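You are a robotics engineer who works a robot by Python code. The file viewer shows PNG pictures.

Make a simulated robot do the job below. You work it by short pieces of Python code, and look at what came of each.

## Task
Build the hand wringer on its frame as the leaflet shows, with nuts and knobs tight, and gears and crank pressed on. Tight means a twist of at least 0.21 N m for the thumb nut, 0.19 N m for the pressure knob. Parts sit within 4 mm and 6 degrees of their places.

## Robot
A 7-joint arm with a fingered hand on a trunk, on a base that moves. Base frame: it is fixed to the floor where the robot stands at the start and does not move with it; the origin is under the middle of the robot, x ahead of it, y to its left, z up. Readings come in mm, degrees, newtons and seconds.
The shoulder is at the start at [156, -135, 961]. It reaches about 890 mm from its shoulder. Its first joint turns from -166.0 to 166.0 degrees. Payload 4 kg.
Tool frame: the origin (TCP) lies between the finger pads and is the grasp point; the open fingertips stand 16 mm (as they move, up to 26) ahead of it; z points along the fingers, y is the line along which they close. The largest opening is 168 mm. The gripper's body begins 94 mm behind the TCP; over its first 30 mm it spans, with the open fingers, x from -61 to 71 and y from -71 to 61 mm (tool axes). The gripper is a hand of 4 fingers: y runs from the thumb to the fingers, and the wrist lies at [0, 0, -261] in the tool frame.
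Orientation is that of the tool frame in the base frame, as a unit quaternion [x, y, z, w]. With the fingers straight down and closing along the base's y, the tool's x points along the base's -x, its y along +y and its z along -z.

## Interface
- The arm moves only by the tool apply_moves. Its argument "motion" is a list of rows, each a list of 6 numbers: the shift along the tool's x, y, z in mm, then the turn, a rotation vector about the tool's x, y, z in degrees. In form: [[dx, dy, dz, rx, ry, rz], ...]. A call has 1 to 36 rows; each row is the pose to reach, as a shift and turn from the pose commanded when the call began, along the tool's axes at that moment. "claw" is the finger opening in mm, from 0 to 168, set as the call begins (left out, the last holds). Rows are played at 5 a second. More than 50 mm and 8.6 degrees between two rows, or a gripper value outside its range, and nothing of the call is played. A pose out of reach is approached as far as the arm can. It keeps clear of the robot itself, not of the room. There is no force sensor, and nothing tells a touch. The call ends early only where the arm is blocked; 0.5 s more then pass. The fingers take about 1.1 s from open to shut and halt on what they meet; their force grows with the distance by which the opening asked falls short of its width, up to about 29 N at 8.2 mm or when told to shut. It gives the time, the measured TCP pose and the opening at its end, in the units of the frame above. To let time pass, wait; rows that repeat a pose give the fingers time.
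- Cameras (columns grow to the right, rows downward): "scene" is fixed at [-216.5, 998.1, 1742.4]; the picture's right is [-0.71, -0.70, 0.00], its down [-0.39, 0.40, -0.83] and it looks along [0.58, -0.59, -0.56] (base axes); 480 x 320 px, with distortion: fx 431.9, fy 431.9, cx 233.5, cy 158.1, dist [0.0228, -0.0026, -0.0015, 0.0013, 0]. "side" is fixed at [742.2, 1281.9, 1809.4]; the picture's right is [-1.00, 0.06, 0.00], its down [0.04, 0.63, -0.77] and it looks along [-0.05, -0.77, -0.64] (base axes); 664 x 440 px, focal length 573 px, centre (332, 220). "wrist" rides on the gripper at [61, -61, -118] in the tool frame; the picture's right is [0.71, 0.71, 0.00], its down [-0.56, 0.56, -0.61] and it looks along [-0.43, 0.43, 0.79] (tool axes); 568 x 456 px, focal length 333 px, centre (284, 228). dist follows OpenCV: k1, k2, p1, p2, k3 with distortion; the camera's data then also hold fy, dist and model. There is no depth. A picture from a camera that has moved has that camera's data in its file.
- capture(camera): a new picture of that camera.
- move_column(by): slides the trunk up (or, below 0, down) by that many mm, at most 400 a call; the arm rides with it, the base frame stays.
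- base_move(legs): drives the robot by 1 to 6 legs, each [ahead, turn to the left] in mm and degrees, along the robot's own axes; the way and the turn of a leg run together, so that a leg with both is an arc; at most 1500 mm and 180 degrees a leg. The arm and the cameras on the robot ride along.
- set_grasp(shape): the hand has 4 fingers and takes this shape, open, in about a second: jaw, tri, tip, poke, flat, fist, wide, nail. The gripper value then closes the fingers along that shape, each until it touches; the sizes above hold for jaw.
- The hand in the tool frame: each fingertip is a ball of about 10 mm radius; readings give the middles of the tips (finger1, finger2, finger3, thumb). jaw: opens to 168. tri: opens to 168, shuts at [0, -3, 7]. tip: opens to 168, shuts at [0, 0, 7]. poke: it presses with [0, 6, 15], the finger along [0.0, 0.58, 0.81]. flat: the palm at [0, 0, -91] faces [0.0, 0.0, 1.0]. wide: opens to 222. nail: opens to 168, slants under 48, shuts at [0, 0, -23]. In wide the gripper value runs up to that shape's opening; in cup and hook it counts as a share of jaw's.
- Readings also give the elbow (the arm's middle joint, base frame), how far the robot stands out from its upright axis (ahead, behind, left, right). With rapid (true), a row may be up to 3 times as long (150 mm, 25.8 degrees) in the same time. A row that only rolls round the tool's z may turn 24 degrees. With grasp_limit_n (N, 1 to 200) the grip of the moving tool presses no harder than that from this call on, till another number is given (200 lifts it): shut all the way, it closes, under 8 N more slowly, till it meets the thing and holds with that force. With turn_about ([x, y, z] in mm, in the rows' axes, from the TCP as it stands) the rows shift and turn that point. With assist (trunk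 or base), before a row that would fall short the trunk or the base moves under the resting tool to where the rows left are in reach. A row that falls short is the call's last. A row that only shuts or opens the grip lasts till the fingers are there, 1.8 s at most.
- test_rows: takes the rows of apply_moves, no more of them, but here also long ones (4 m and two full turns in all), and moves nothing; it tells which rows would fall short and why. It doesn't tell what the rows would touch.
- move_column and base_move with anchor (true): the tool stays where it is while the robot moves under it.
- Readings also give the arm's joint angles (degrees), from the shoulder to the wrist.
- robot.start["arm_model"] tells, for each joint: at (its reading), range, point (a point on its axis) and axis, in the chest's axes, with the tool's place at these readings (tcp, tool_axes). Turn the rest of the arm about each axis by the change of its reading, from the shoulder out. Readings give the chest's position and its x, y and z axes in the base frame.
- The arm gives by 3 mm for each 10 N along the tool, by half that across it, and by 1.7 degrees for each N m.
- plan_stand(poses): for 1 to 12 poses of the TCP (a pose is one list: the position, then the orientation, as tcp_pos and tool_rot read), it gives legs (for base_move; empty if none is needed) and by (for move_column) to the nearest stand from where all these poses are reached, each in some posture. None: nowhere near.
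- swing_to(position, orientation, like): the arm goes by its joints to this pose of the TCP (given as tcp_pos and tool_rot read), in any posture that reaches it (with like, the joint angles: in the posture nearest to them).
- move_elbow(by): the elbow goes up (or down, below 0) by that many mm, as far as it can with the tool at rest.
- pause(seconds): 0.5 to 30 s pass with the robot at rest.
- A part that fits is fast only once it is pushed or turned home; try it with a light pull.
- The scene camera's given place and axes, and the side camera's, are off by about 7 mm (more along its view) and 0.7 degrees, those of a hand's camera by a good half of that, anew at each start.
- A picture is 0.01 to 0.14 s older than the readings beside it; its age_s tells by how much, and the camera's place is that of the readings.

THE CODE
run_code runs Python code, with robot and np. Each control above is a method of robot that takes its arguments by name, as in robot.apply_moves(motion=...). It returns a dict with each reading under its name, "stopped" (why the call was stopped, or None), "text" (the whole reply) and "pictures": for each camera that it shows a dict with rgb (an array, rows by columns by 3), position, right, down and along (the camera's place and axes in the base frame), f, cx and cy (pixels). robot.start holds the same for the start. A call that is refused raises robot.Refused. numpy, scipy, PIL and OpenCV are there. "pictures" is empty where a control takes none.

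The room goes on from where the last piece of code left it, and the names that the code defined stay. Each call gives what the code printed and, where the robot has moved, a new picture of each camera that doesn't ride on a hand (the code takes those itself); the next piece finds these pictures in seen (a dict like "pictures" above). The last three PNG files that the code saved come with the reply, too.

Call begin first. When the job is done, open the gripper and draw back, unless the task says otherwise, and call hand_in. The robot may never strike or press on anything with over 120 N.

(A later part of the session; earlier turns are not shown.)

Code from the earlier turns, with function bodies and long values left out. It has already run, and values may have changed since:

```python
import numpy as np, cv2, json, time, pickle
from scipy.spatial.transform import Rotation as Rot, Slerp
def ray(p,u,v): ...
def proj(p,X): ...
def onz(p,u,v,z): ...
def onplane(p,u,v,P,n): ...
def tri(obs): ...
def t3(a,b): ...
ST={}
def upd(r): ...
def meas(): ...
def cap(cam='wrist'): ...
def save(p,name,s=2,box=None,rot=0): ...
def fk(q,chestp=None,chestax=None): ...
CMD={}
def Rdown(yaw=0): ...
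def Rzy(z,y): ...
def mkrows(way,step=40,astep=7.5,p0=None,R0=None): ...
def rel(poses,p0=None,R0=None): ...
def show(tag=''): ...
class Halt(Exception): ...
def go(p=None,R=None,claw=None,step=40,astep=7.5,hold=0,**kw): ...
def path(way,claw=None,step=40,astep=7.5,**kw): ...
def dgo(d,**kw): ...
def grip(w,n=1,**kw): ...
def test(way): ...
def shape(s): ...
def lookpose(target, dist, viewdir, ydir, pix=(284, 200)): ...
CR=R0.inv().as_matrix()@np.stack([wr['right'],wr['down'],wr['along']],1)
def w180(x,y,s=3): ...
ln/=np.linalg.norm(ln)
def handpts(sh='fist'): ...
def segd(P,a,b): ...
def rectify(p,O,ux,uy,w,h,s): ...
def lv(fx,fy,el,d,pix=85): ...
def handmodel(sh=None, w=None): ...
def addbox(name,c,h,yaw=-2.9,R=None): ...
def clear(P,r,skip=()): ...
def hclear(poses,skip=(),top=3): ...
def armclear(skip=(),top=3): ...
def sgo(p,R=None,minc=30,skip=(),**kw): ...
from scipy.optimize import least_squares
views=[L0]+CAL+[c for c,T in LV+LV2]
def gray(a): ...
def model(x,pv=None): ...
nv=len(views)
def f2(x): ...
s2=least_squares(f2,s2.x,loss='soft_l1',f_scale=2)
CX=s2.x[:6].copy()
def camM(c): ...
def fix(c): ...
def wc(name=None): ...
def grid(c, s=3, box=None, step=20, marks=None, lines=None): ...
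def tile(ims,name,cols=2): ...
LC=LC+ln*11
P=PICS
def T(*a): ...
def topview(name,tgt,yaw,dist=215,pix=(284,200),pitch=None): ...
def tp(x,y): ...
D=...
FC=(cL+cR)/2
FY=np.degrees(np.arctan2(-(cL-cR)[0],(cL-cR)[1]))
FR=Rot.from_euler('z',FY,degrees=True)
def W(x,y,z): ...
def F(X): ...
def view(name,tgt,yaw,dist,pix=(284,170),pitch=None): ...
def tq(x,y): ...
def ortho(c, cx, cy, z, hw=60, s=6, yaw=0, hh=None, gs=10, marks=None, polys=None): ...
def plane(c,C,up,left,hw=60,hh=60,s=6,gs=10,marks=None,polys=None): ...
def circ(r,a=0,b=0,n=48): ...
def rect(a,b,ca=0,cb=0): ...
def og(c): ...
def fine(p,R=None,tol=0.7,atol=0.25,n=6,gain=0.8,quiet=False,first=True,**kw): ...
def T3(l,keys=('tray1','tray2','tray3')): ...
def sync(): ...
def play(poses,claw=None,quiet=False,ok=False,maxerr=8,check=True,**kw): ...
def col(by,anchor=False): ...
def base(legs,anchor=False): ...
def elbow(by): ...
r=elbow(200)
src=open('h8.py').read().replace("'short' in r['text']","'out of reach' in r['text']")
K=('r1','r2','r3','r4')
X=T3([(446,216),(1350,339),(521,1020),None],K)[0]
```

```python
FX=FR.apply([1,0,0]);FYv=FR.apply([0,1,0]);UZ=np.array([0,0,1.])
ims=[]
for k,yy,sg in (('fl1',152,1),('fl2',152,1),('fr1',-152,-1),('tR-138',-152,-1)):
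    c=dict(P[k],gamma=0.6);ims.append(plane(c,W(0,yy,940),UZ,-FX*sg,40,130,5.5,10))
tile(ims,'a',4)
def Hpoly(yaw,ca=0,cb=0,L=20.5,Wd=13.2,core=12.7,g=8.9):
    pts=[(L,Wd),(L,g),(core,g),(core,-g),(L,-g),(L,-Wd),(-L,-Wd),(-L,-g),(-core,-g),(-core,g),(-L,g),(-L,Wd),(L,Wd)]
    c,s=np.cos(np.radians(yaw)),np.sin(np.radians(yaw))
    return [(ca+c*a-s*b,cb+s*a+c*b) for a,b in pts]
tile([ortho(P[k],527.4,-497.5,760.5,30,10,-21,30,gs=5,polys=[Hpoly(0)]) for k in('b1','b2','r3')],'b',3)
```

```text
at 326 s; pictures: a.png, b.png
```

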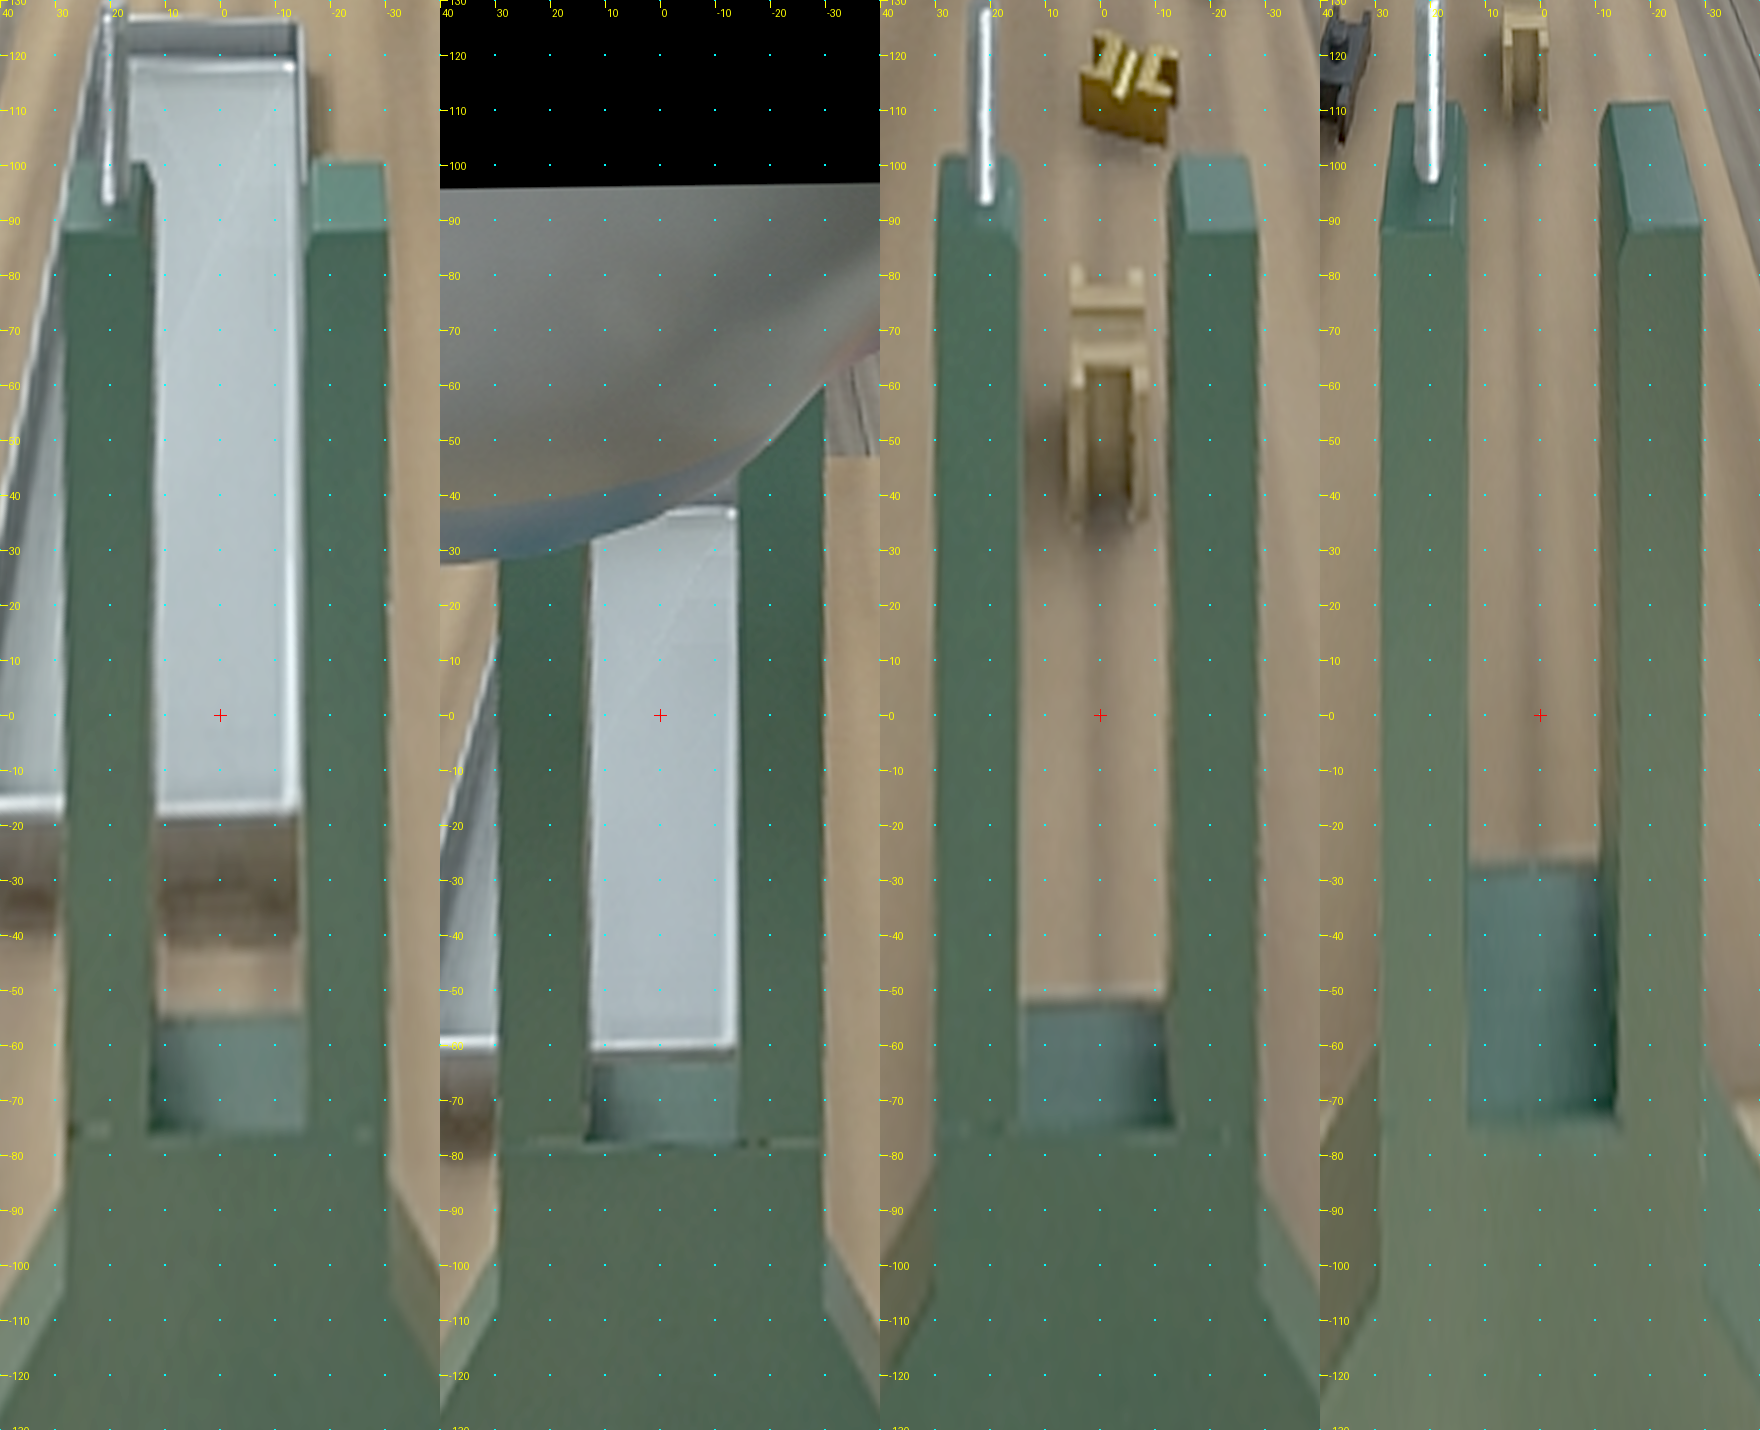

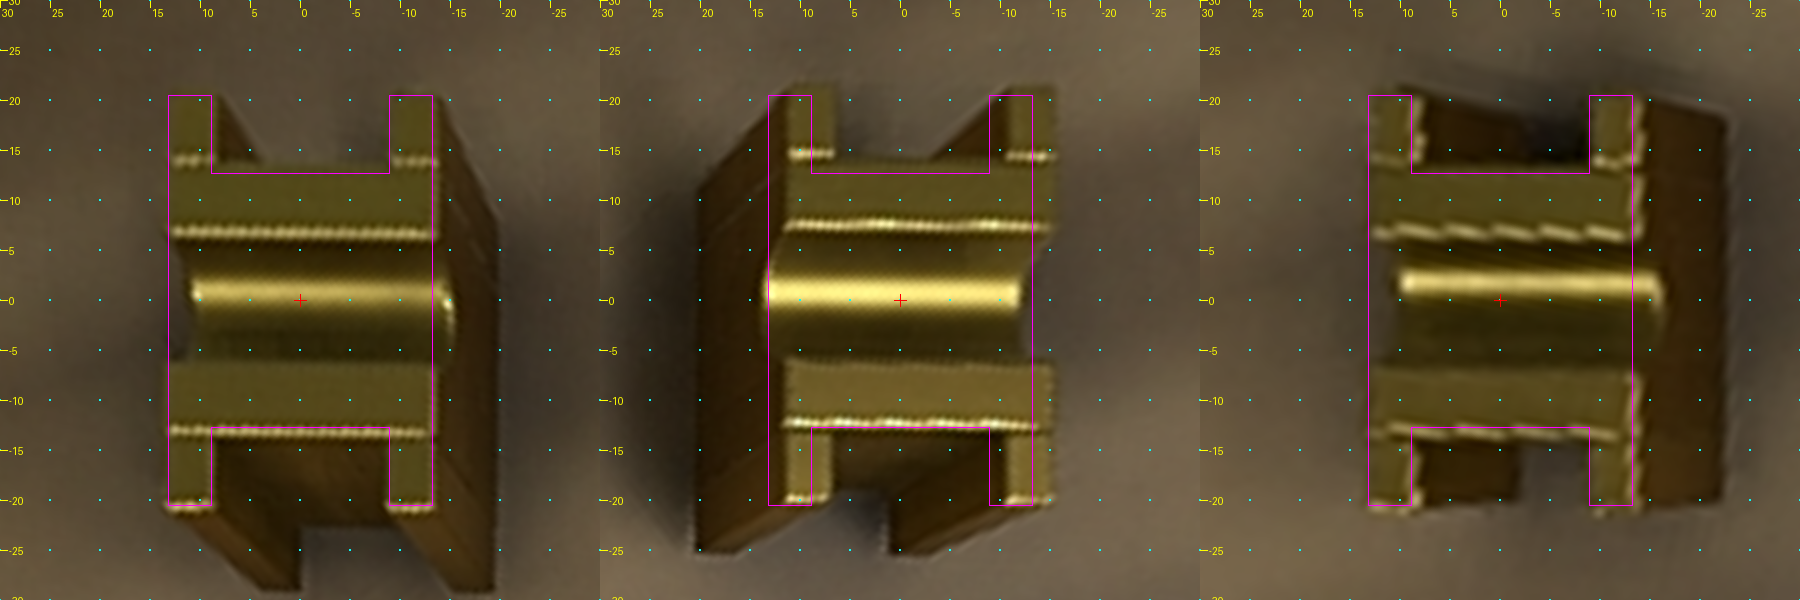

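```python
B=np.array([527.8,-497.9]);yb=-21
go([B[0],B[1],840],Rdown(yb),quiet=True)
shape('tip')
go([B[0],B[1],800],Rdown(yb),claw=50)
fine([B[0],B[1],785],Rdown(yb))
c=wc('h1')
tile([ortho(c,*B,762,30,10,yb,30,gs=5,polys=[Hpoly(0)]),grid(c,1.3,step=50)],'a',2)
```

```text
t 330.9 tcp [ 528.  -496.8  801.1] err [0.2 1.1 1.1] [ 0.34 -0.06 -0.43] w 136.9 q [12.3, 58.8, 58.5, 70.1, -0.2, 51.6, -139.8] chz 1107.1 
fine 4 [ 528.2 -497.7  784.4] err [ 0.4  0.2 -0.6] [-0.02 -0.11  0.02] w 49.3
at 334 s; pictures: scene, side, a.png
```

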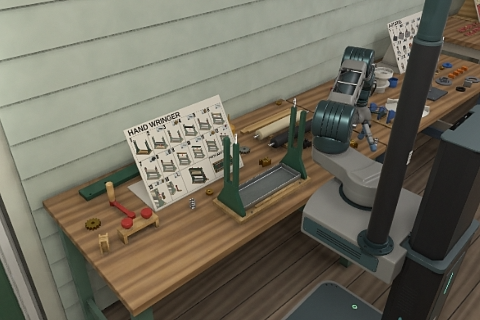

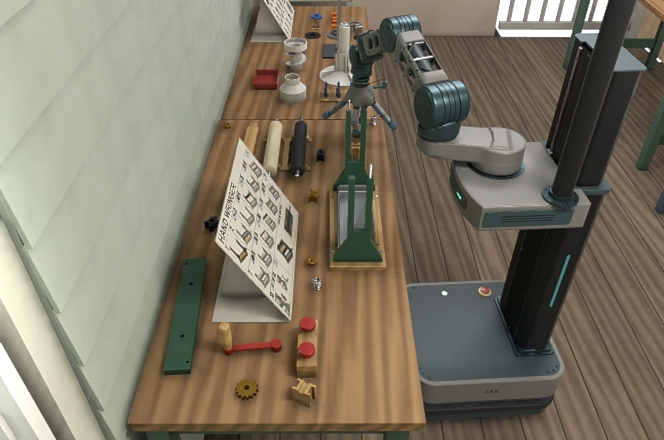

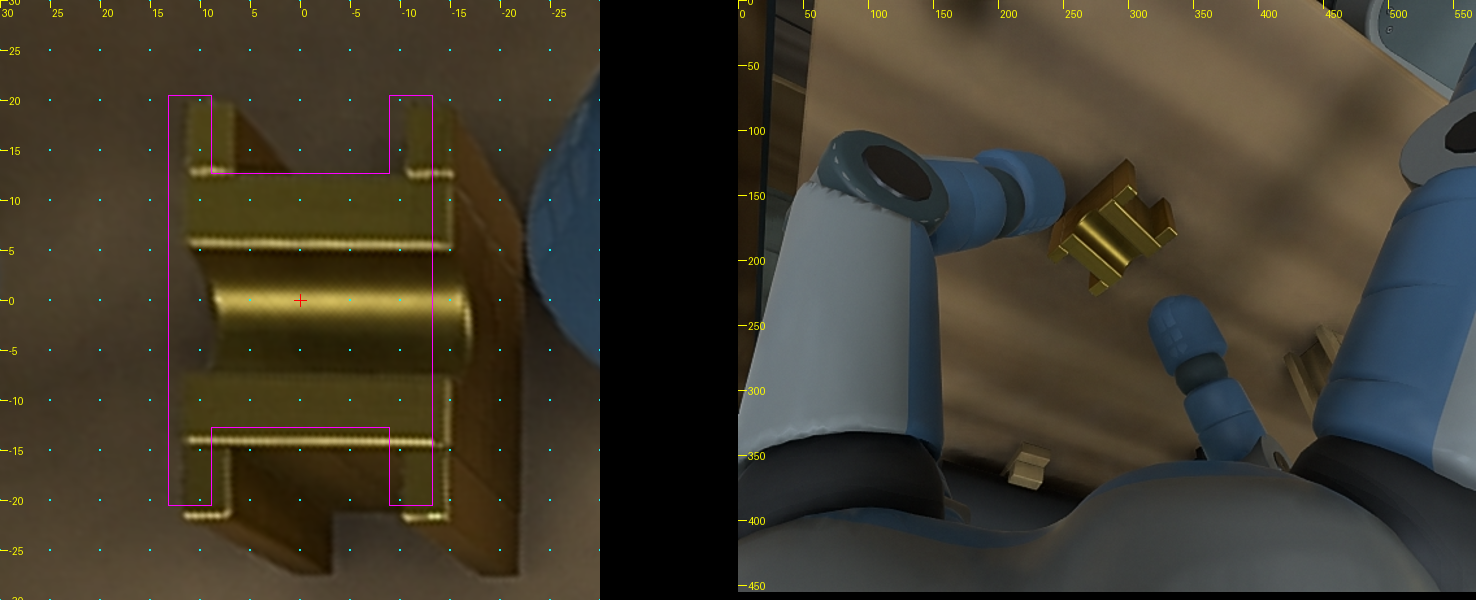

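```python
Rb=Rot.from_euler('z',yb,degrees=True)
B=B+Rb.apply([-0.8,-1.4,0])[:2]
fine([B[0],B[1],758],Rdown(yb),step=8)
c0=wc('h2')
grip(0,3,grasp_limit_n=18);print(ST['fingertips'])
c1=wc('h3')
dgo([0,0,40],step=8)
c2=wc('h4')
def inhand(c,zt,s=12,hw=26,polys=None,gs=5):
    # view of the tool-frame plane z=zt; picture up = -tool x (base +x at yaw 0), left = tool y
    R=c['Rt'];return plane(c,c['tcp']+R.apply([0,0,zt]),R.apply([-1,0,0]),R.apply([0,1,0]),hw,hw,s,gs,None,polys)
zt=c1['tcp'][2]-762;print(zt)
tile([inhand(c,zt,polys=[Hpoly(0)]) for c in (c0,c1,c2)],'a',3)
```

```text
fine 2 [ 526.4 -498.8  757.6] err [-0.15  0.12 -0.4 ] [-0.02 -0.11  0.02] w 49.6
 t 338.8 tcp [ 526.4 -499.   757.2] err [ 0.01  0.19 -0.8 ] [-0.05 -0.25  0.05] w 23.9 q [13.9, 57.2, 64.1, 69.1, -0.1, 46.8, -140.0] chz 1107.0 
[[105.6, 0.1, 1.8], [0.0, 19.1, 6.1], [-104.6, -0.3, 1.5], [0.1, -20.2, 5.4]]
 t 340.3 tcp [ 528.  -501.6  798. ] err [ 1.61 -2.41  0.  ] [0.13 0.07 0.05] w 23.8 q [13.1, 57.9, 58.4, 69.8, 0.2, 52.1, -140.2] chz 1101.2 
-4.7999999999999545
at 340 s; pictures: scene, side, a.png
```

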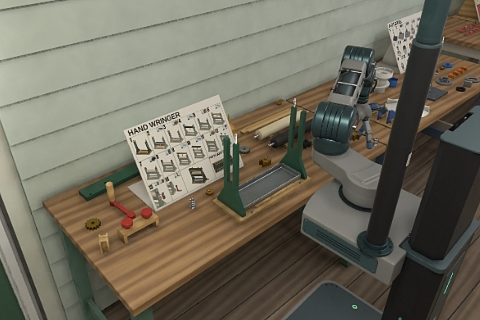

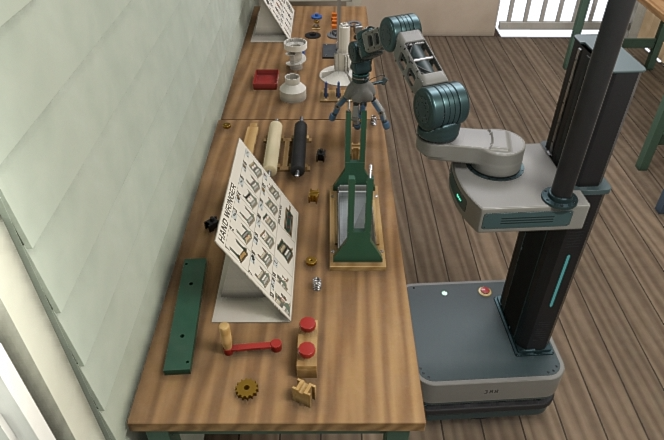

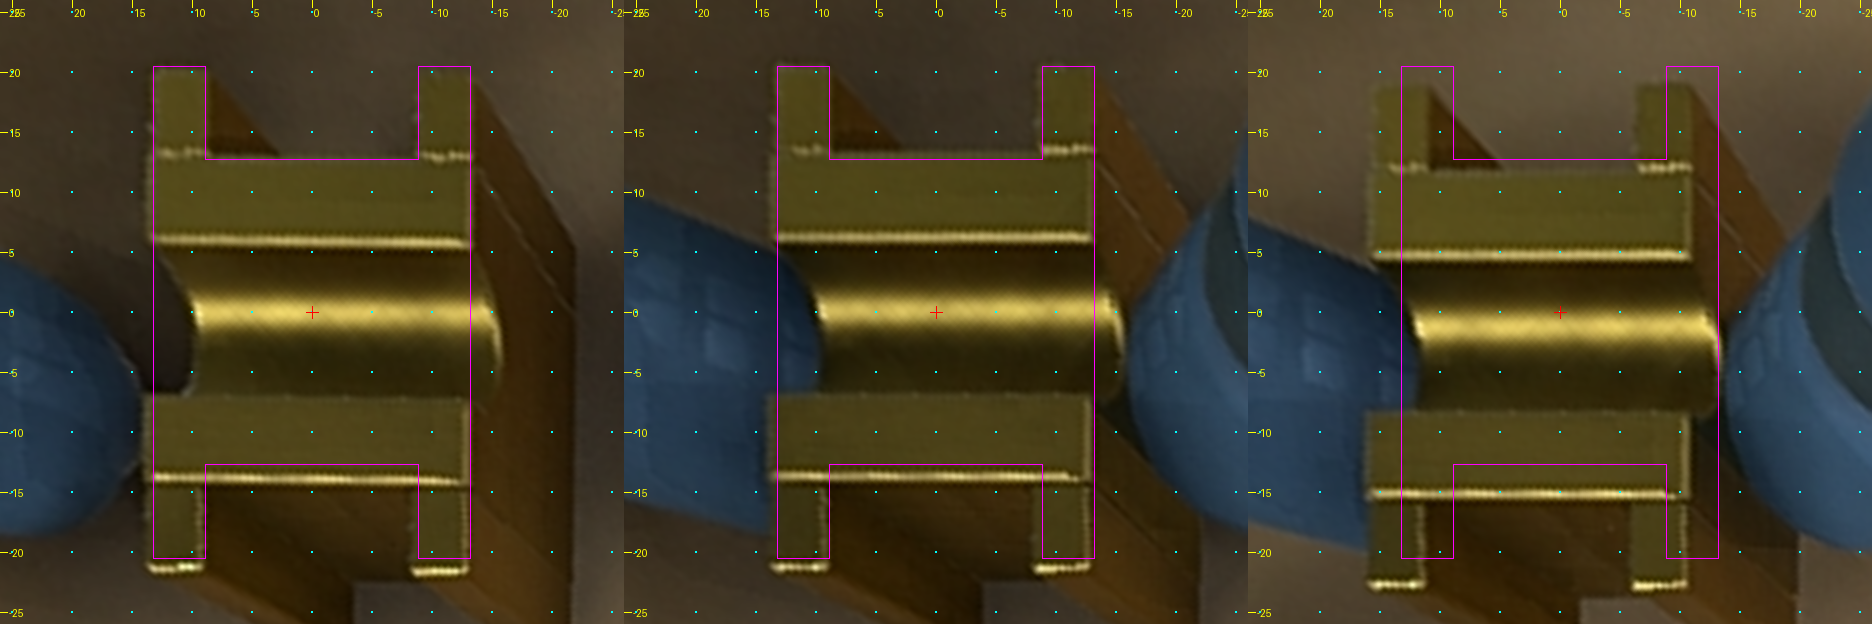

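```python
A=[]
for k,c in P.items():
    v=c['Rt'].inv().apply(c['raw'][1]-c['tcp']);er=(Rot.from_quat(c['q']).inv()*c['Rt']).as_rotvec(degrees=True);A.append(np.r_[v,er]);print(k,v,er)
A=np.array(A);print(A.mean(0),A.std(0))
tile([grid(P[k],4,(214,130,374,270)) for k in('h3','h4')],'a',2)
```

```text
fl1 [  60.75  -61.51 -118.81] [-0.11  0.01 -0.04]
fl2 [  62.2   -60.31 -118.03] [-0.05  0.03 -0.15]
fl3 [  61.92  -58.96 -118.07] [ 0.01  0.16 -0.25]
fr1 [  61.18  -59.57 -118.77] [-0.1   0.03 -0.18]
fr2 [  59.19  -62.24 -120.12] [-0.   -0.03 -0.19]
fr3 [  59.61  -61.62 -117.91] [-0.11 -0.05 -0.25]
tL-138 [  60.59  -60.36 -116.8 ] [-0.08  0.01 -0.3 ]
tL-48 [  62.5   -61.43 -116.29] [-0.01  0.02 -0.11]
tL42 [  61.34  -61.72 -119.54] [ 0.01 -0.01 -0.09]
tR42 [  63.    -61.2  -119.14] [-0.03 -0.01 -0.05]
tR-48 [  61.14  -59.54 -117.55] [-0.24  0.03 -0.18]
tR-138 [  60.36  -61.65 -117.28] [-0.05 -0.03 -0.09]
tray1 [  60.64  -62.48 -119.97] [-0.1  -0.05 -0.18]
tray2 [  61.64  -60.89 -117.31] [-0.24 -0.07 -0.18]
tray3 [  60.65  -61.   -119.32] [-0.03 -0.08 -0.2 ]
last [  61.44  -59.49 -116.2 ] [-0.08  0.06 -0.05]
jaw80 [  61.53  -59.51 -116.32] [-0.1   0.07 -0.06]
jaw25 [  61.53  -59.51 -116.32] [-0.11  0.07 -0.06]
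jaw0 [  61.53  -59.51 -116.32] [-0.11  0.07 -0.06]
tip80 [  61.53  -59.51 -116.32] [-0.11  0.07 -0.06]
tip25 [  61.53  -59.51 -116.32] [-0.11  0.07 -0.06]
tip0 [  61.53  -59.51 -116.32] [-0.11  0.07 -0.06]
nail80 [  61.53  -59.51 -116.32] [-0.11  0.07 -0.06]
nail25 [  61.53  -59.51 -116.32] [-0.1   0.07 -0.06]
nail0 [  61.53  -59.51 -116.32] [-0.11  0.07 -0.06]
tri80 [  61.53  -59.51 -116.32] [-0.1   0.07 -0.06]
tri25 [  61.53  -59.51 -116.32] [-0.11  0.07 -0.06]
tri0 [  61.53  -59.51 -116.32] [-0.11  0.07 -0.06]
t0 [  61.33  -61.33 -118.  ] [-0.28  0.06 -0.07]
t1 [  62.67  -61.7  -117.85] [-0.05  0.02 -0.24]
t2 [  61.91  -61.55 -117.89] [ 0.01 -0.07 -0.18]
t3 [  62.5   -60.47 -120.23] [ 0.05  0.03 -0.19]
t4 [  61.87  -61.11 -117.8 ] [-0.03 -0.   -0.03]
t5 [  62.64  -61.12 -117.32] [ 0.04  0.18 -0.14]
t6 [  62.35  -61.84 -117.66] [-0.18  0.03 -0.25]
t7 [  61.71  -60.56 -117.92] [ 0.06  0.17 -0.12]
t8 [  61.73  -59.57 -119.09] [-0.24  0.2  -0.12]
r1 [  60.28  -62.58 -117.04] [-0.07  0.06 -0.27]
r2 [  61.02  -61.45 -118.12] [-0.26  0.04 -0.17]
r3 [  62.18  -60.9  -118.09] [-0.06  0.1  -0.13]
r4 [  62.01  -62.58 -117.5 ] [-0.07 -0.05 -0.13]
b1 [  61.63  -60.77 -117.6 ] [-0.23  0.05 -0.2 ]
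b2 [  61.39  -60.   -116.85] [-0.11  0.03 -0.19]
h1 [  62.76  -62.68 -118.15] [-0.02  0.11 -0.12]
h2 [  62.58  -61.9  -119.44] [-0.07 -0.01 -0.16]
h3 [  62.63  -61.89 -119.35] [-0.06 -0.03 -0.13]
h4 [  64.07  -59.61 -119.3 ] [-0.13  0.03 -0.13]
[  61.61  -60.67 -117.7    -0.09    0.04   -0.13] [0.86 1.09 1.21 0.08 0.06 0.07]
at 340 s; pictures: a.png
```

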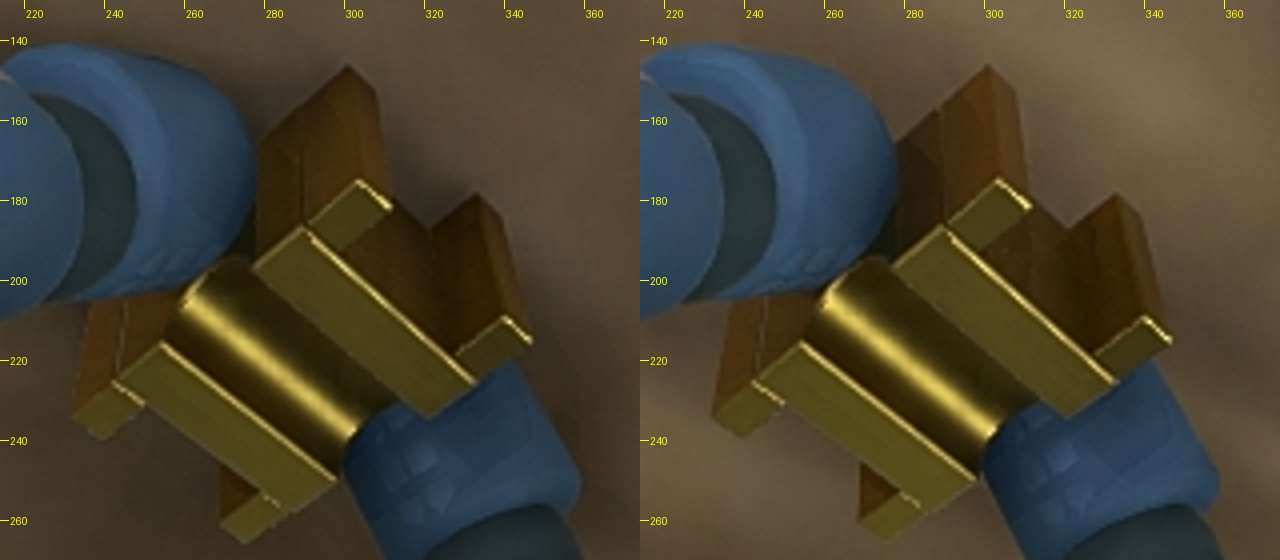

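```python
Au=np.unique(A.round(1)[:,:3],axis=0,return_index=True)[1];Am=A[Au].mean(0);print(Am)
CR=(Rot.from_rotvec(np.radians(Am[3:]))).as_matrix()@CR;U,_,V=np.linalg.svd(CR);CR=U@V;print(np.round(CR,4).tolist())
CAMP=np.array([61.3,-61.1,-118.2])
src=r'''
def fix(c):
    c=dict(c)
    if 'raw' not in c: c['raw']=(camM(c),np.array(c['position'],float))
    if 'tcp0' not in c: c['tcp0']=np.array(c['tcp'],float)
    M,Pc=c['raw']
    Rt=Rot.concatenate([Rot.from_matrix(M@CR.T),Rot.from_quat(c['q'])]).mean(weights=[0.6,0.4])
    t=0.5*(c['tcp0']+Pc-Rt.apply(CAMP))
    return setpose(c,t,Rt)
def setpose(c,t,Rt):
    c=dict(c);M=Rt.as_matrix()@CR
    c['tcp']=np.array(t,float);c['Rt']=Rt
    c['position']=t+Rt.apply(CAMP)+M@CX[3:6]; M2=M@Rot.from_rotvec(np.radians(CX[:3])).as_matrix()
    c['right'],c['down'],c['along']=M2.T;c['f']=333.3
    return c
def inhand(c,zt,s=12,hw=26,polys=None,gs=5):
    R=c['Rt'];return plane(c,c['tcp']+R.apply([0,0,zt]),R.apply([-1,0,0]),R.apply([0,1,0]),hw,hw,s,gs,None,polys)
'''
open('h9.py','w').write(src); exec(src)
CXold=CX.copy();CX=np.zeros(6)
vf=[fix(c) for c in views]
Ms=np.array([camM(c) for c in vf]);Ps=np.array([c['position'] for c in vf])
pk=[f't{s}{y}' for s in 'LR' for y in (-138,-48,42)];pc=[fix(P[k]) for k in pk]
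Mp=np.array([camM(c) for c in pc]);Pp=np.array([c['position'] for c in pc])
names=list(D['L'].keys())
def fpts(g,sg):
    cx,cy,yaw,zt,hl,ht,xo,xi,sx,sz=g;out=[]
    for n in names:
        if n=='stud': q=[-sx*sg,hl*sg,sz]
        else:
            a,b,c_=n.split('_');x=(xi if c_=='slot' else xo)*(-1 if a=='front' else 1);q=[x,sg*(hl+(ht if b=='outer' else -ht)),zt]
        out.append(q)
    return Rot.from_euler('z',yaw,degrees=True).apply(out)+[cx,cy,0]
LCo=LC.copy();LC=LC-ln*11
def f3(x):
    pv=x[20:].reshape(nv+6,6);r=[model(x[:10],pv[:nv]).ravel()/0.25,(pv/[.5,.5,.5,.05,.05,.05]).ravel(),[x[9]/0.05]]
    dR=Rot.from_rotvec(np.radians(x[:3])).as_matrix()
    for i in range(6):
        s='LR'[i//3];X=fpts(x[10:20],1 if s=='L' else -1)
        M=Rot.from_rotvec(np.radians(pv[nv+i,3:])).as_matrix()@Mp[i]@dR;C=Pp[i]+Mp[i]@x[3:6]+pv[nv+i,:3]
        Y=(X-C)@M;r.append((Y[:,:2]/Y[:,2:]*333.3+[284,228]-[tp(*D[s][n][i%3]) for n in names]).ravel()/0.4)
    return np.concatenate(r)
s3=least_squares(f3,np.r_[s2.x[:10],FC[0],FC[1],FY,1027,160,7.8,29.7,15.8,21.5,1062,np.zeros((nv+6)*6)],loss='soft_l1',f_scale=2)
LC=LCo
print(s3.x[:20],'\n',np.sqrt(np.diag(np.linalg.inv(s3.jac.T@s3.jac)))[:20]);print(s3.x[20:].reshape(-1,6).std(0),CXold)
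CX=s3.x[:6].copy()
for k in P: P[k]=fix(P[k])
tile([grid(P[k],3,(184,110,384,310),marks=[P[k]['tcp']+P[k]['Rt'].apply(t) for t in P[k]['tips']]) for k in('tip25','jaw25','nail25')],'a',3)
```

```text
[  61.61  -61.01 -118.09   -0.09    0.03   -0.15]
[[0.7068, -0.5583, -0.4345], [0.7074, 0.5575, 0.4345], [-0.0003, -0.6144, 0.789]]
[   0.1    -0.24   -0.68   -0.63    1.53    2.03   -2.04    1.24   12.25   -0.01  587.36   10.68   -3.44 1028.58  159.91    7.78   29.71   15.87   21.51
 1064.02] 
 [0.02 0.03 0.05 0.18 0.6  0.87 0.07 0.04 0.84 0.04 0.24 0.24 0.07 1.07 0.24 0.05 0.11 0.08 0.12 1.05]
[0.41 0.25 0.33 0.03 0.03 0.03] [ 0.09 -0.19 -0.76 -0.84  0.52  3.78]
at 340 s; pictures: a.png
```

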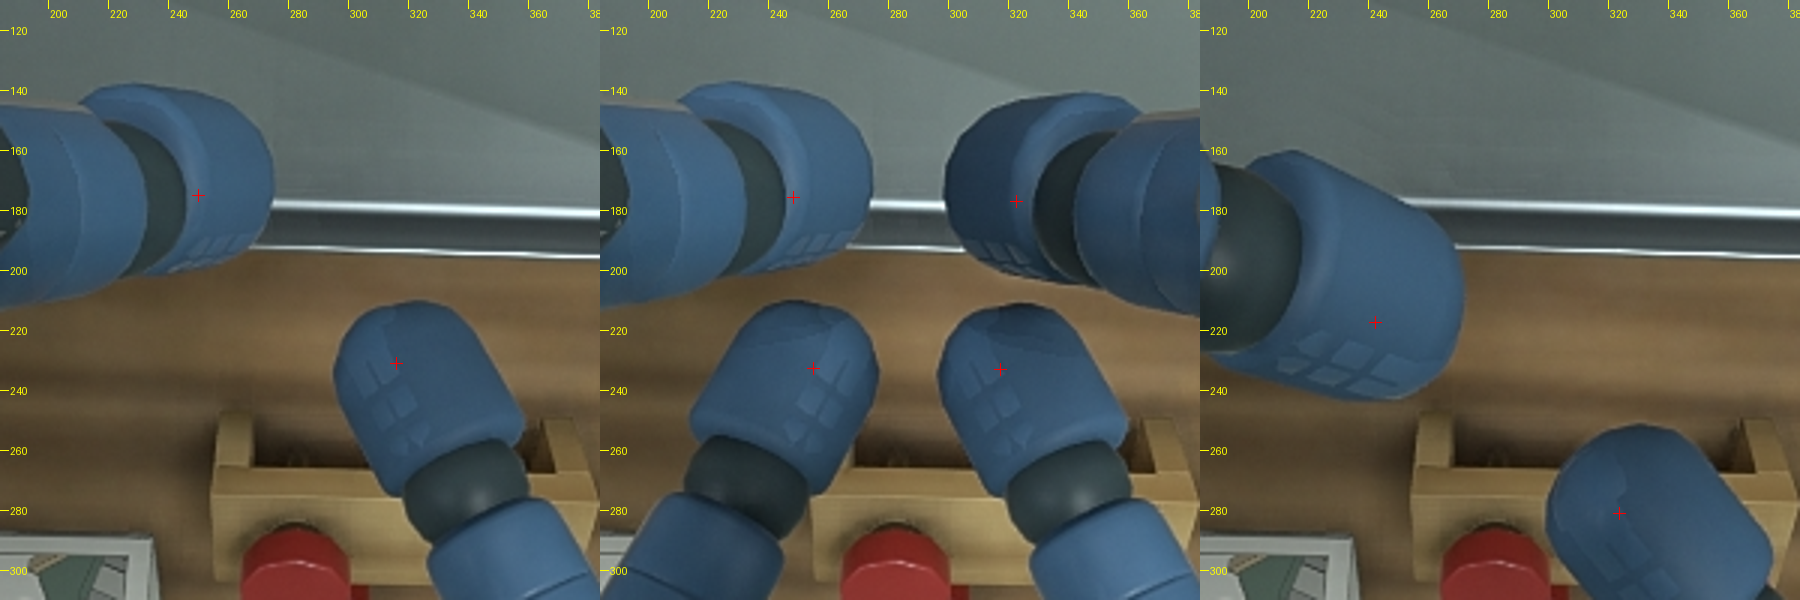

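```python
FC=np.array([587.36,10.68,1028.6]);FY=-3.44;FR=Rot.from_euler('z',FY,degrees=True);ZT=1028.6;ZTAB=737.7
FX=FR.apply([1,0,0]);FYv=FR.apply([0,1,0])
src=r'''
def Hpoly(yaw=0,ca=0,cb=0,L=20.8,Wd=13.2,core=13.2,g=8.8):
    pts=[(L,Wd),(L,g),(core,g),(core,-g),(L,-g),(L,-Wd),(-L,-Wd),(-L,-g),(-core,-g),(-core,g),(-L,g),(-L,Wd),(L,Wd)]
    c,s=np.cos(np.radians(yaw)),np.sin(np.radians(yaw))
    return [(ca+c*a-s*b,cb+s*a+c*b) for a,b in pts]
POSTS=[rect(6.92,7.8,22.8,0),rect(6.92,7.8,-22.8,0)]
def slotview(c,sg,s=9,hw=36,z=None,polys=None,gamma=0.7):
    return ortho(dict(c,gamma=gamma),*W(0,160*sg,0)[:2],ZT if z is None else z,hw,s,FY,hw,gs=5,polys=POSTS if polys is None else polys)
'''
open('h10.py','w').write(src); exec(src)
path([([CMD['p'][0],CMD['p'][1],1110],CMD['R']),(W(0,-160,1110),Rdown(FY))])
go(W(0,-160,1075),step=15);go(W(0,-160,1053),step=8,hold=1)
c=wc('s1');print(F(c['tcp']),armclear())
tile([inhand(dict(c,gamma=.7),-6.5,9,36,[Hpoly()]),inhand(dict(c,gamma=.7),19.5,9,36,[Hpoly()]),slotview(c,-1)],'a',3)
```

```text
t 344.2 tcp [ 579.1 -150.  1109.4] err [ 1.34 -0.97 -0.6 ] [0.01 0.23 0.12] w 23.8 q [-13.5, 54.8, -9.2, 105.9, 1.7, 83.3, -129.8] chz 1103.8 
 t 345.3 tcp [ 578.3 -149.2 1074.7] err [ 0.54 -0.17 -0.3 ] [0.12 0.23 0.23] w 23.2 q [-14.1, 56.0, -8.7, 112.4, 0.4, 76.5, -129.1] chz 1103.8 
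 t 346.2 tcp [ 578.2 -148.8 1054.3] err [0.44 0.23 1.3 ] [0.12 0.23 0.23] w 23.2 q [-14.4, 56.3, -7.8, 115.7, 0.3, 72.4, -129.1] chz 1103.8 
[  -0.18 -159.13 1054.08] [('studR', 132), ('postL', 164), ('postR', 168)]
at 346 s; pictures: scene, side, a.png
```

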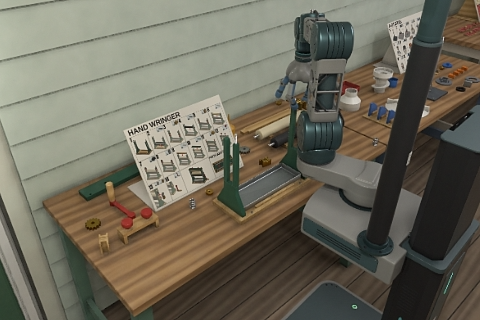

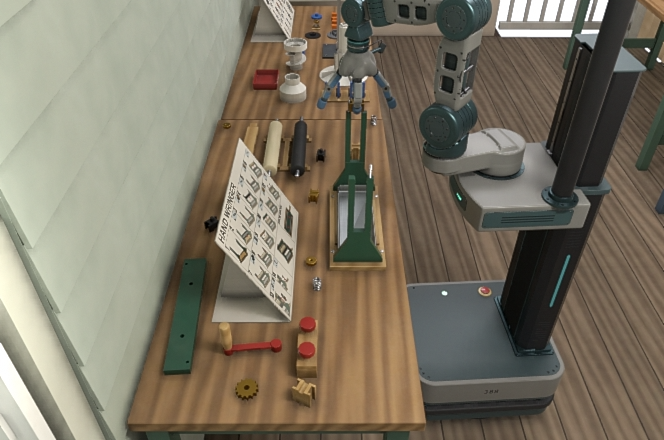

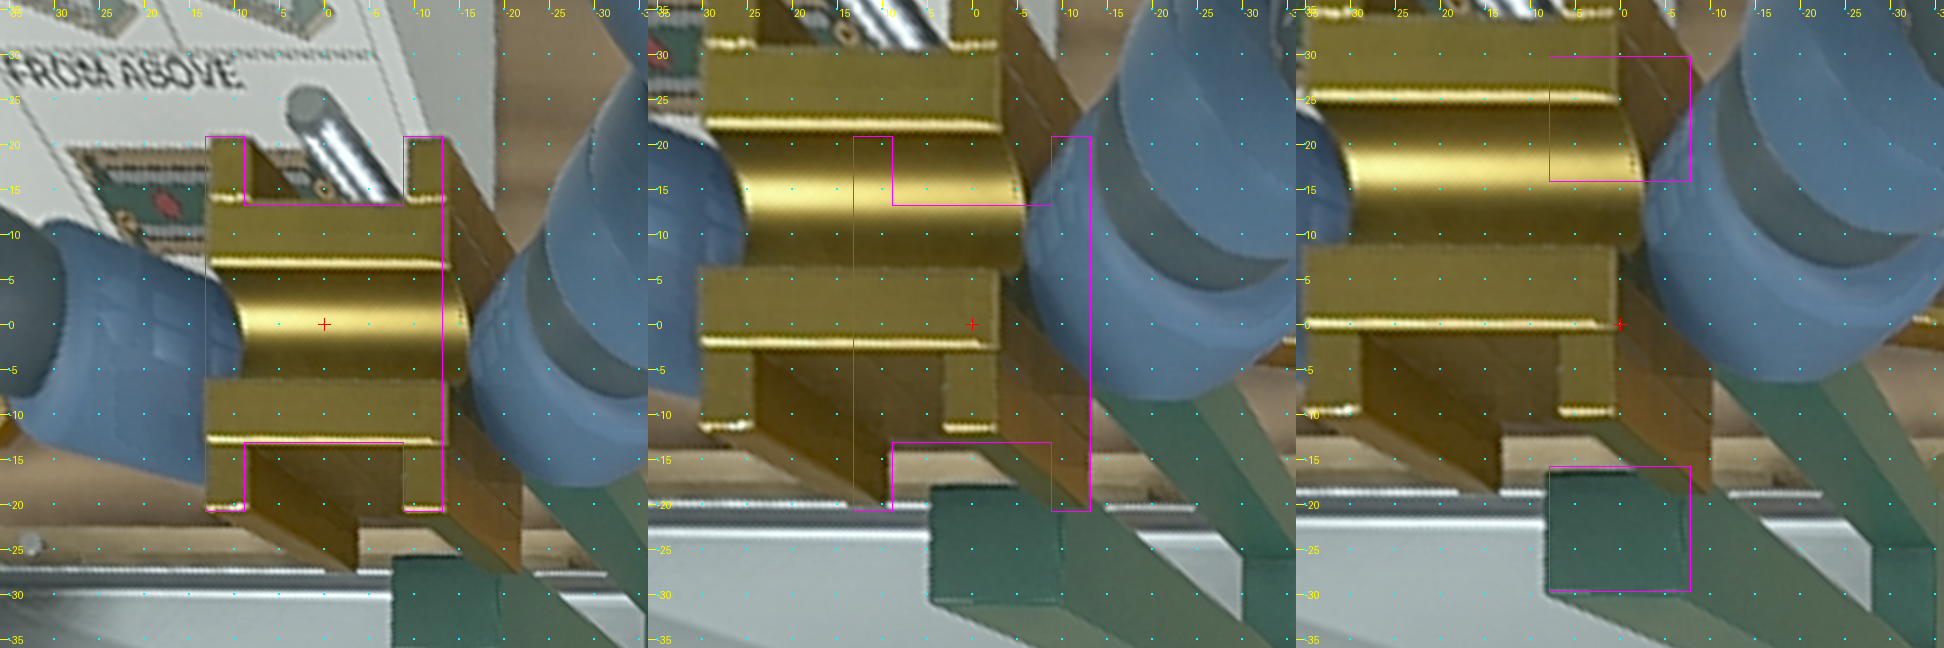

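```python
def descend(total,step=2.5,lim=3.2,d=(0,0,-1),verbose=True):
    d=np.array(d,float);n=int(round(total/step))
    for i in range(n):
        dgo(d*step,quiet=True);e=meas()[0]-CMD['p'];er=(meas()[1]*CMD['R'].inv()).as_rotvec(degrees=True)
        if verbose: print(F(meas()[0]),FR.inv().apply(e),er,ST['grip_width'])
        if -e@d>lim: return False
    return True
ok=descend(15)
c=wc('s2')
tile([inhand(dict(c,gamma=.7),-6.5,9,36,[Hpoly()]),inhand(dict(c,gamma=.7),19.5,9,36,[Hpoly()]),slotview(c,-1)],'a',3)
```

```text
[   0.25 -158.45 1050.3 ] [ 0.25  1.55 -0.2 ] [0.01 0.23 0.23] 23.2
[   0.52 -159.64 1049.1 ] [0.52 0.36 1.1 ] [0.01 0.23 0.23] 23.2
[  -0.72 -159.01 1046.3 ] [-0.72  0.99  0.8 ] [0.01 0.23 0.23] 23.2
[   0.13 -159.86 1042.5 ] [ 0.13  0.14 -0.5 ] [0.01 0.23 0.23] 23.2
[  -0.5 -159.4 1041. ] [-0.5  0.6  0.5] [0.01 0.23 0.23] 23.6
[  -0.31 -160.89 1038.8 ] [-0.31 -0.89  0.8 ] [0.01 0.23 0.23] 24.5
at 350 s; pictures: scene, side, a.png
```

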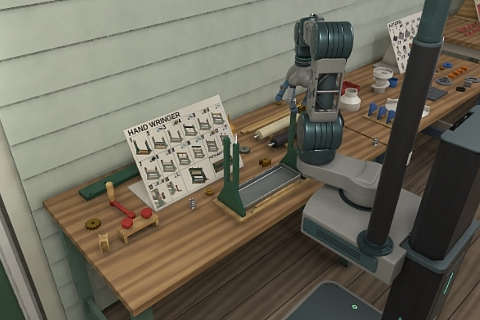

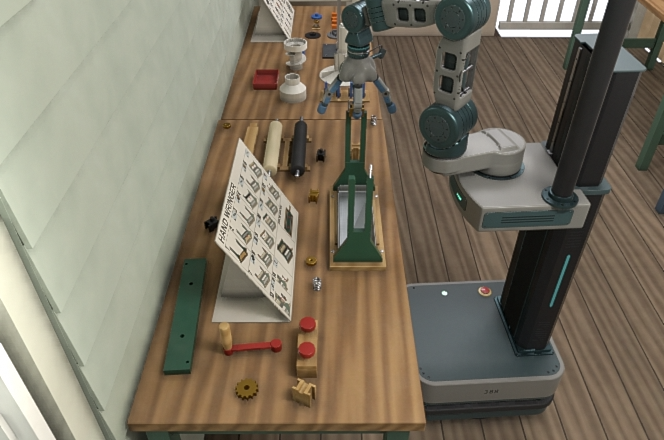

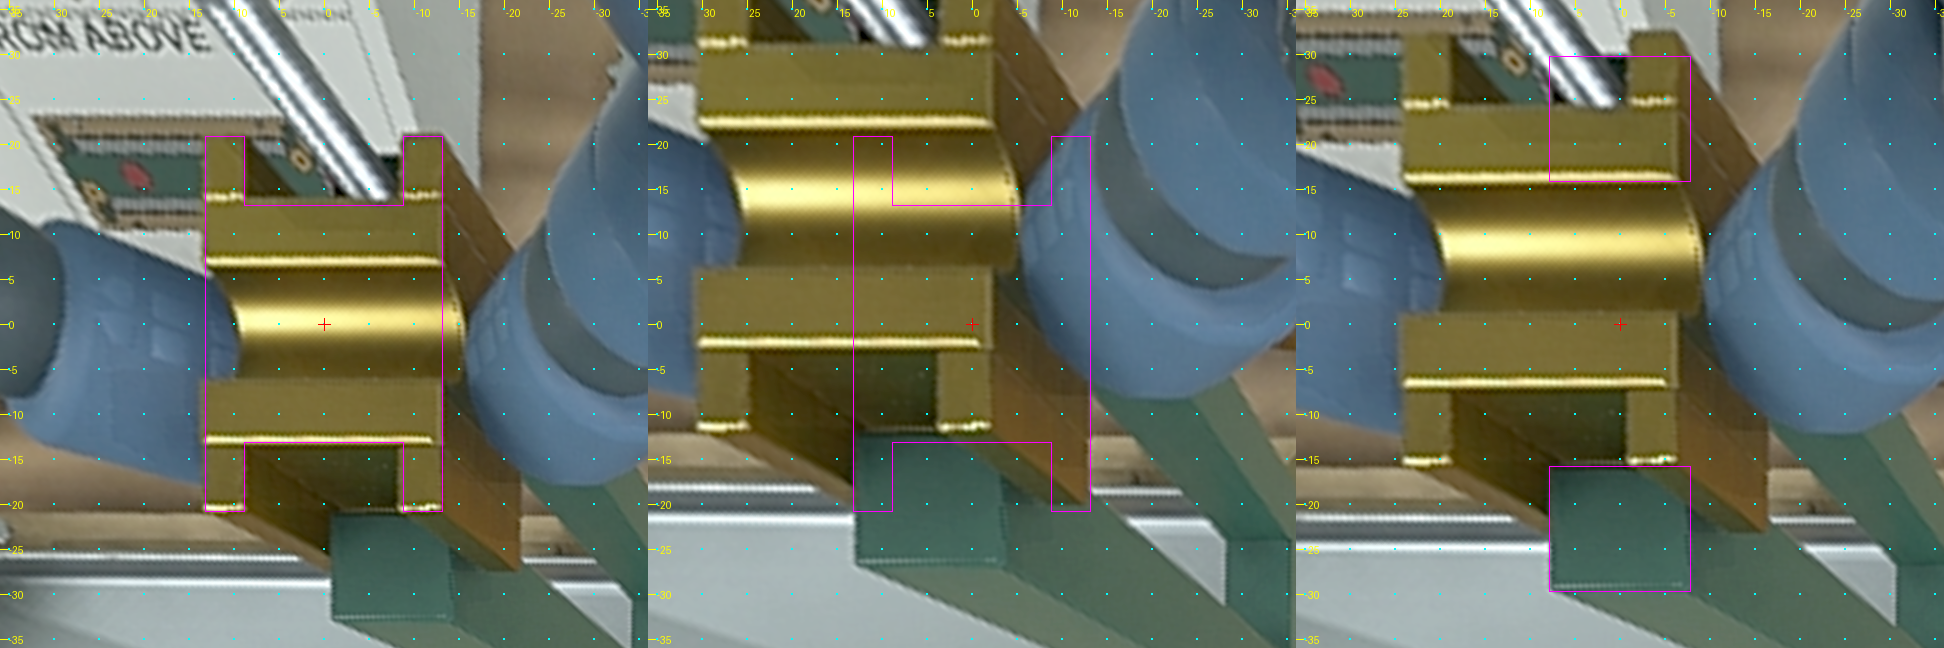

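```python
ok=descend(40,8) and descend(18,3)
c=wc('s3');tile([grid(c,1.7,step=50)],'a',1)
```

```text
[   1.06 -160.31 1031.2 ] [ 1.06 -0.31  1.2 ] [0.01 0.23 0.23] 24.3
[  -0.79 -159.51 1021.6 ] [-0.79  0.49 -0.4 ] [0.12 0.23 0.23] 24.3
[   0.23 -161.56 1013.9 ] [ 0.23 -1.56 -0.1 ] [0.01 0.23 0.23] 24.3
[   0.77 -160.52 1005.5 ] [ 0.77 -0.52 -0.5 ] [0.01 0.23 0.23] 24.7
[   1.02 -159.71  997.9 ] [ 1.02  0.29 -0.1 ] [0.01 0.23 0.23] 24.7
[   0.47 -158.84  995.1 ] [0.47 1.16 0.1 ] [0.01 0.23 0.23] 24.7
[   0.81 -159.42  992.3 ] [0.81 0.58 0.3 ] [0.01 0.23 0.23] 24.7
[   1.57 -160.38  990.4 ] [ 1.57 -0.38  1.4 ] [0.01 0.23 0.23] 24.5
[  -0.47 -159.9   986.9 ] [-0.47  0.1   0.9 ] [0.01 0.23 0.23] 24.4
[   0.63 -161.43  982.7 ] [ 0.63 -1.43 -0.3 ] [0.01 0.23 0.23] 24.4
[   0.96 -160.31  980.4 ] [ 0.96 -0.31  0.4 ] [0.01 0.23 0.23] 24.4
at 357 s; pictures: scene, side, a.png
```

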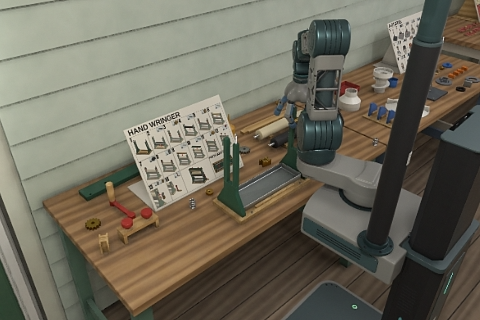

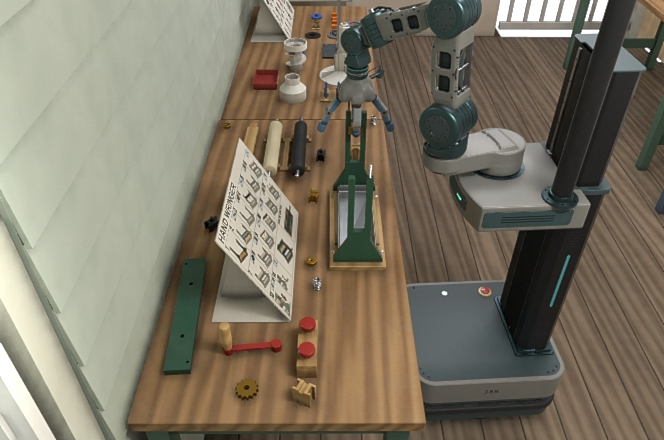

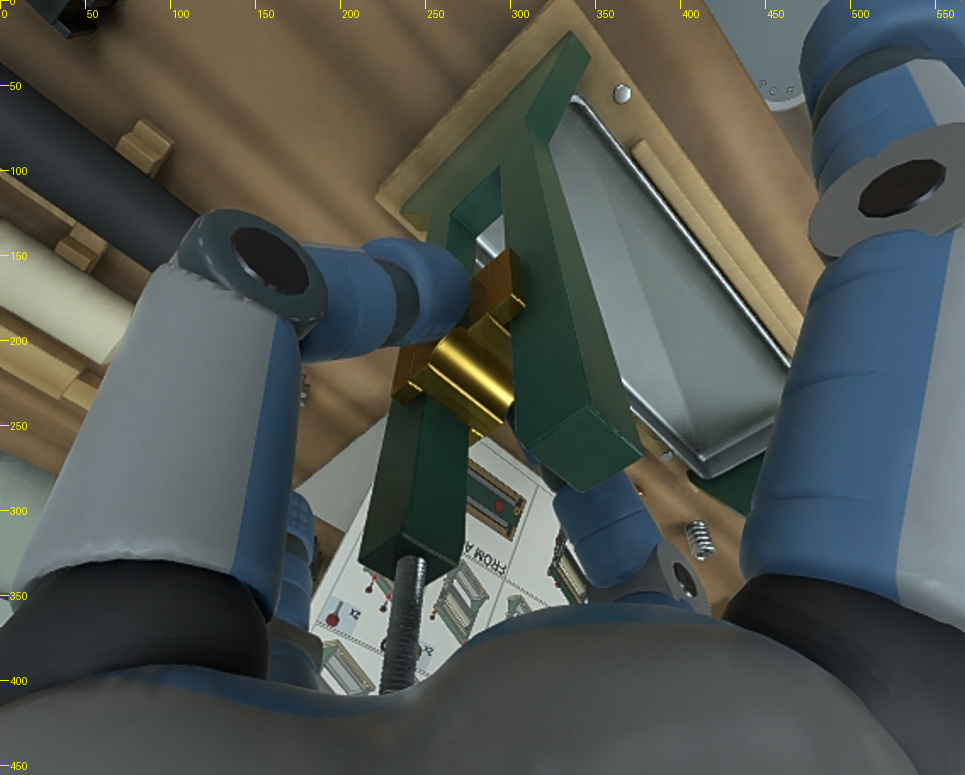

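```python
ok=descend(4,2,lim=2.5)
grip(50,4)
c=wc('s4')
go(W(0,-160,1110),step=25)
c2=wc('s5')
tile([grid(c,4,(200,60,400,260)),grid(c2,4,(200,20,400,220))],'a',2)
```

```text
[   0.4  -159.34  978.  ] [0.4  0.66 0.  ] [0.01 0.23 0.23] 24.4
[   1.02 -159.71  976.2 ] [1.02 0.29 0.2 ] [0.01 0.23 0.23] 24.4
 t 359.8 tcp [ 578.8 -148.7  976.6] err [1.04 0.33 0.6 ] [0.01 0.23 0.23] w 50.6 q [-14.6, 56.6, -2.1, 126.0, 0.2, 56.2, -129.0] chz 1103.8 
 t 361.5 tcp [ 579.9 -149.4 1110.9] err [ 2.14 -0.37  0.9 ] [0.01 0.23 0.23] w 50.6 q [-13.4, 54.7, -9.2, 105.7, 1.1, 83.6, -129.3] chz 1103.7
at 362 s; pictures: scene, side, a.png
```

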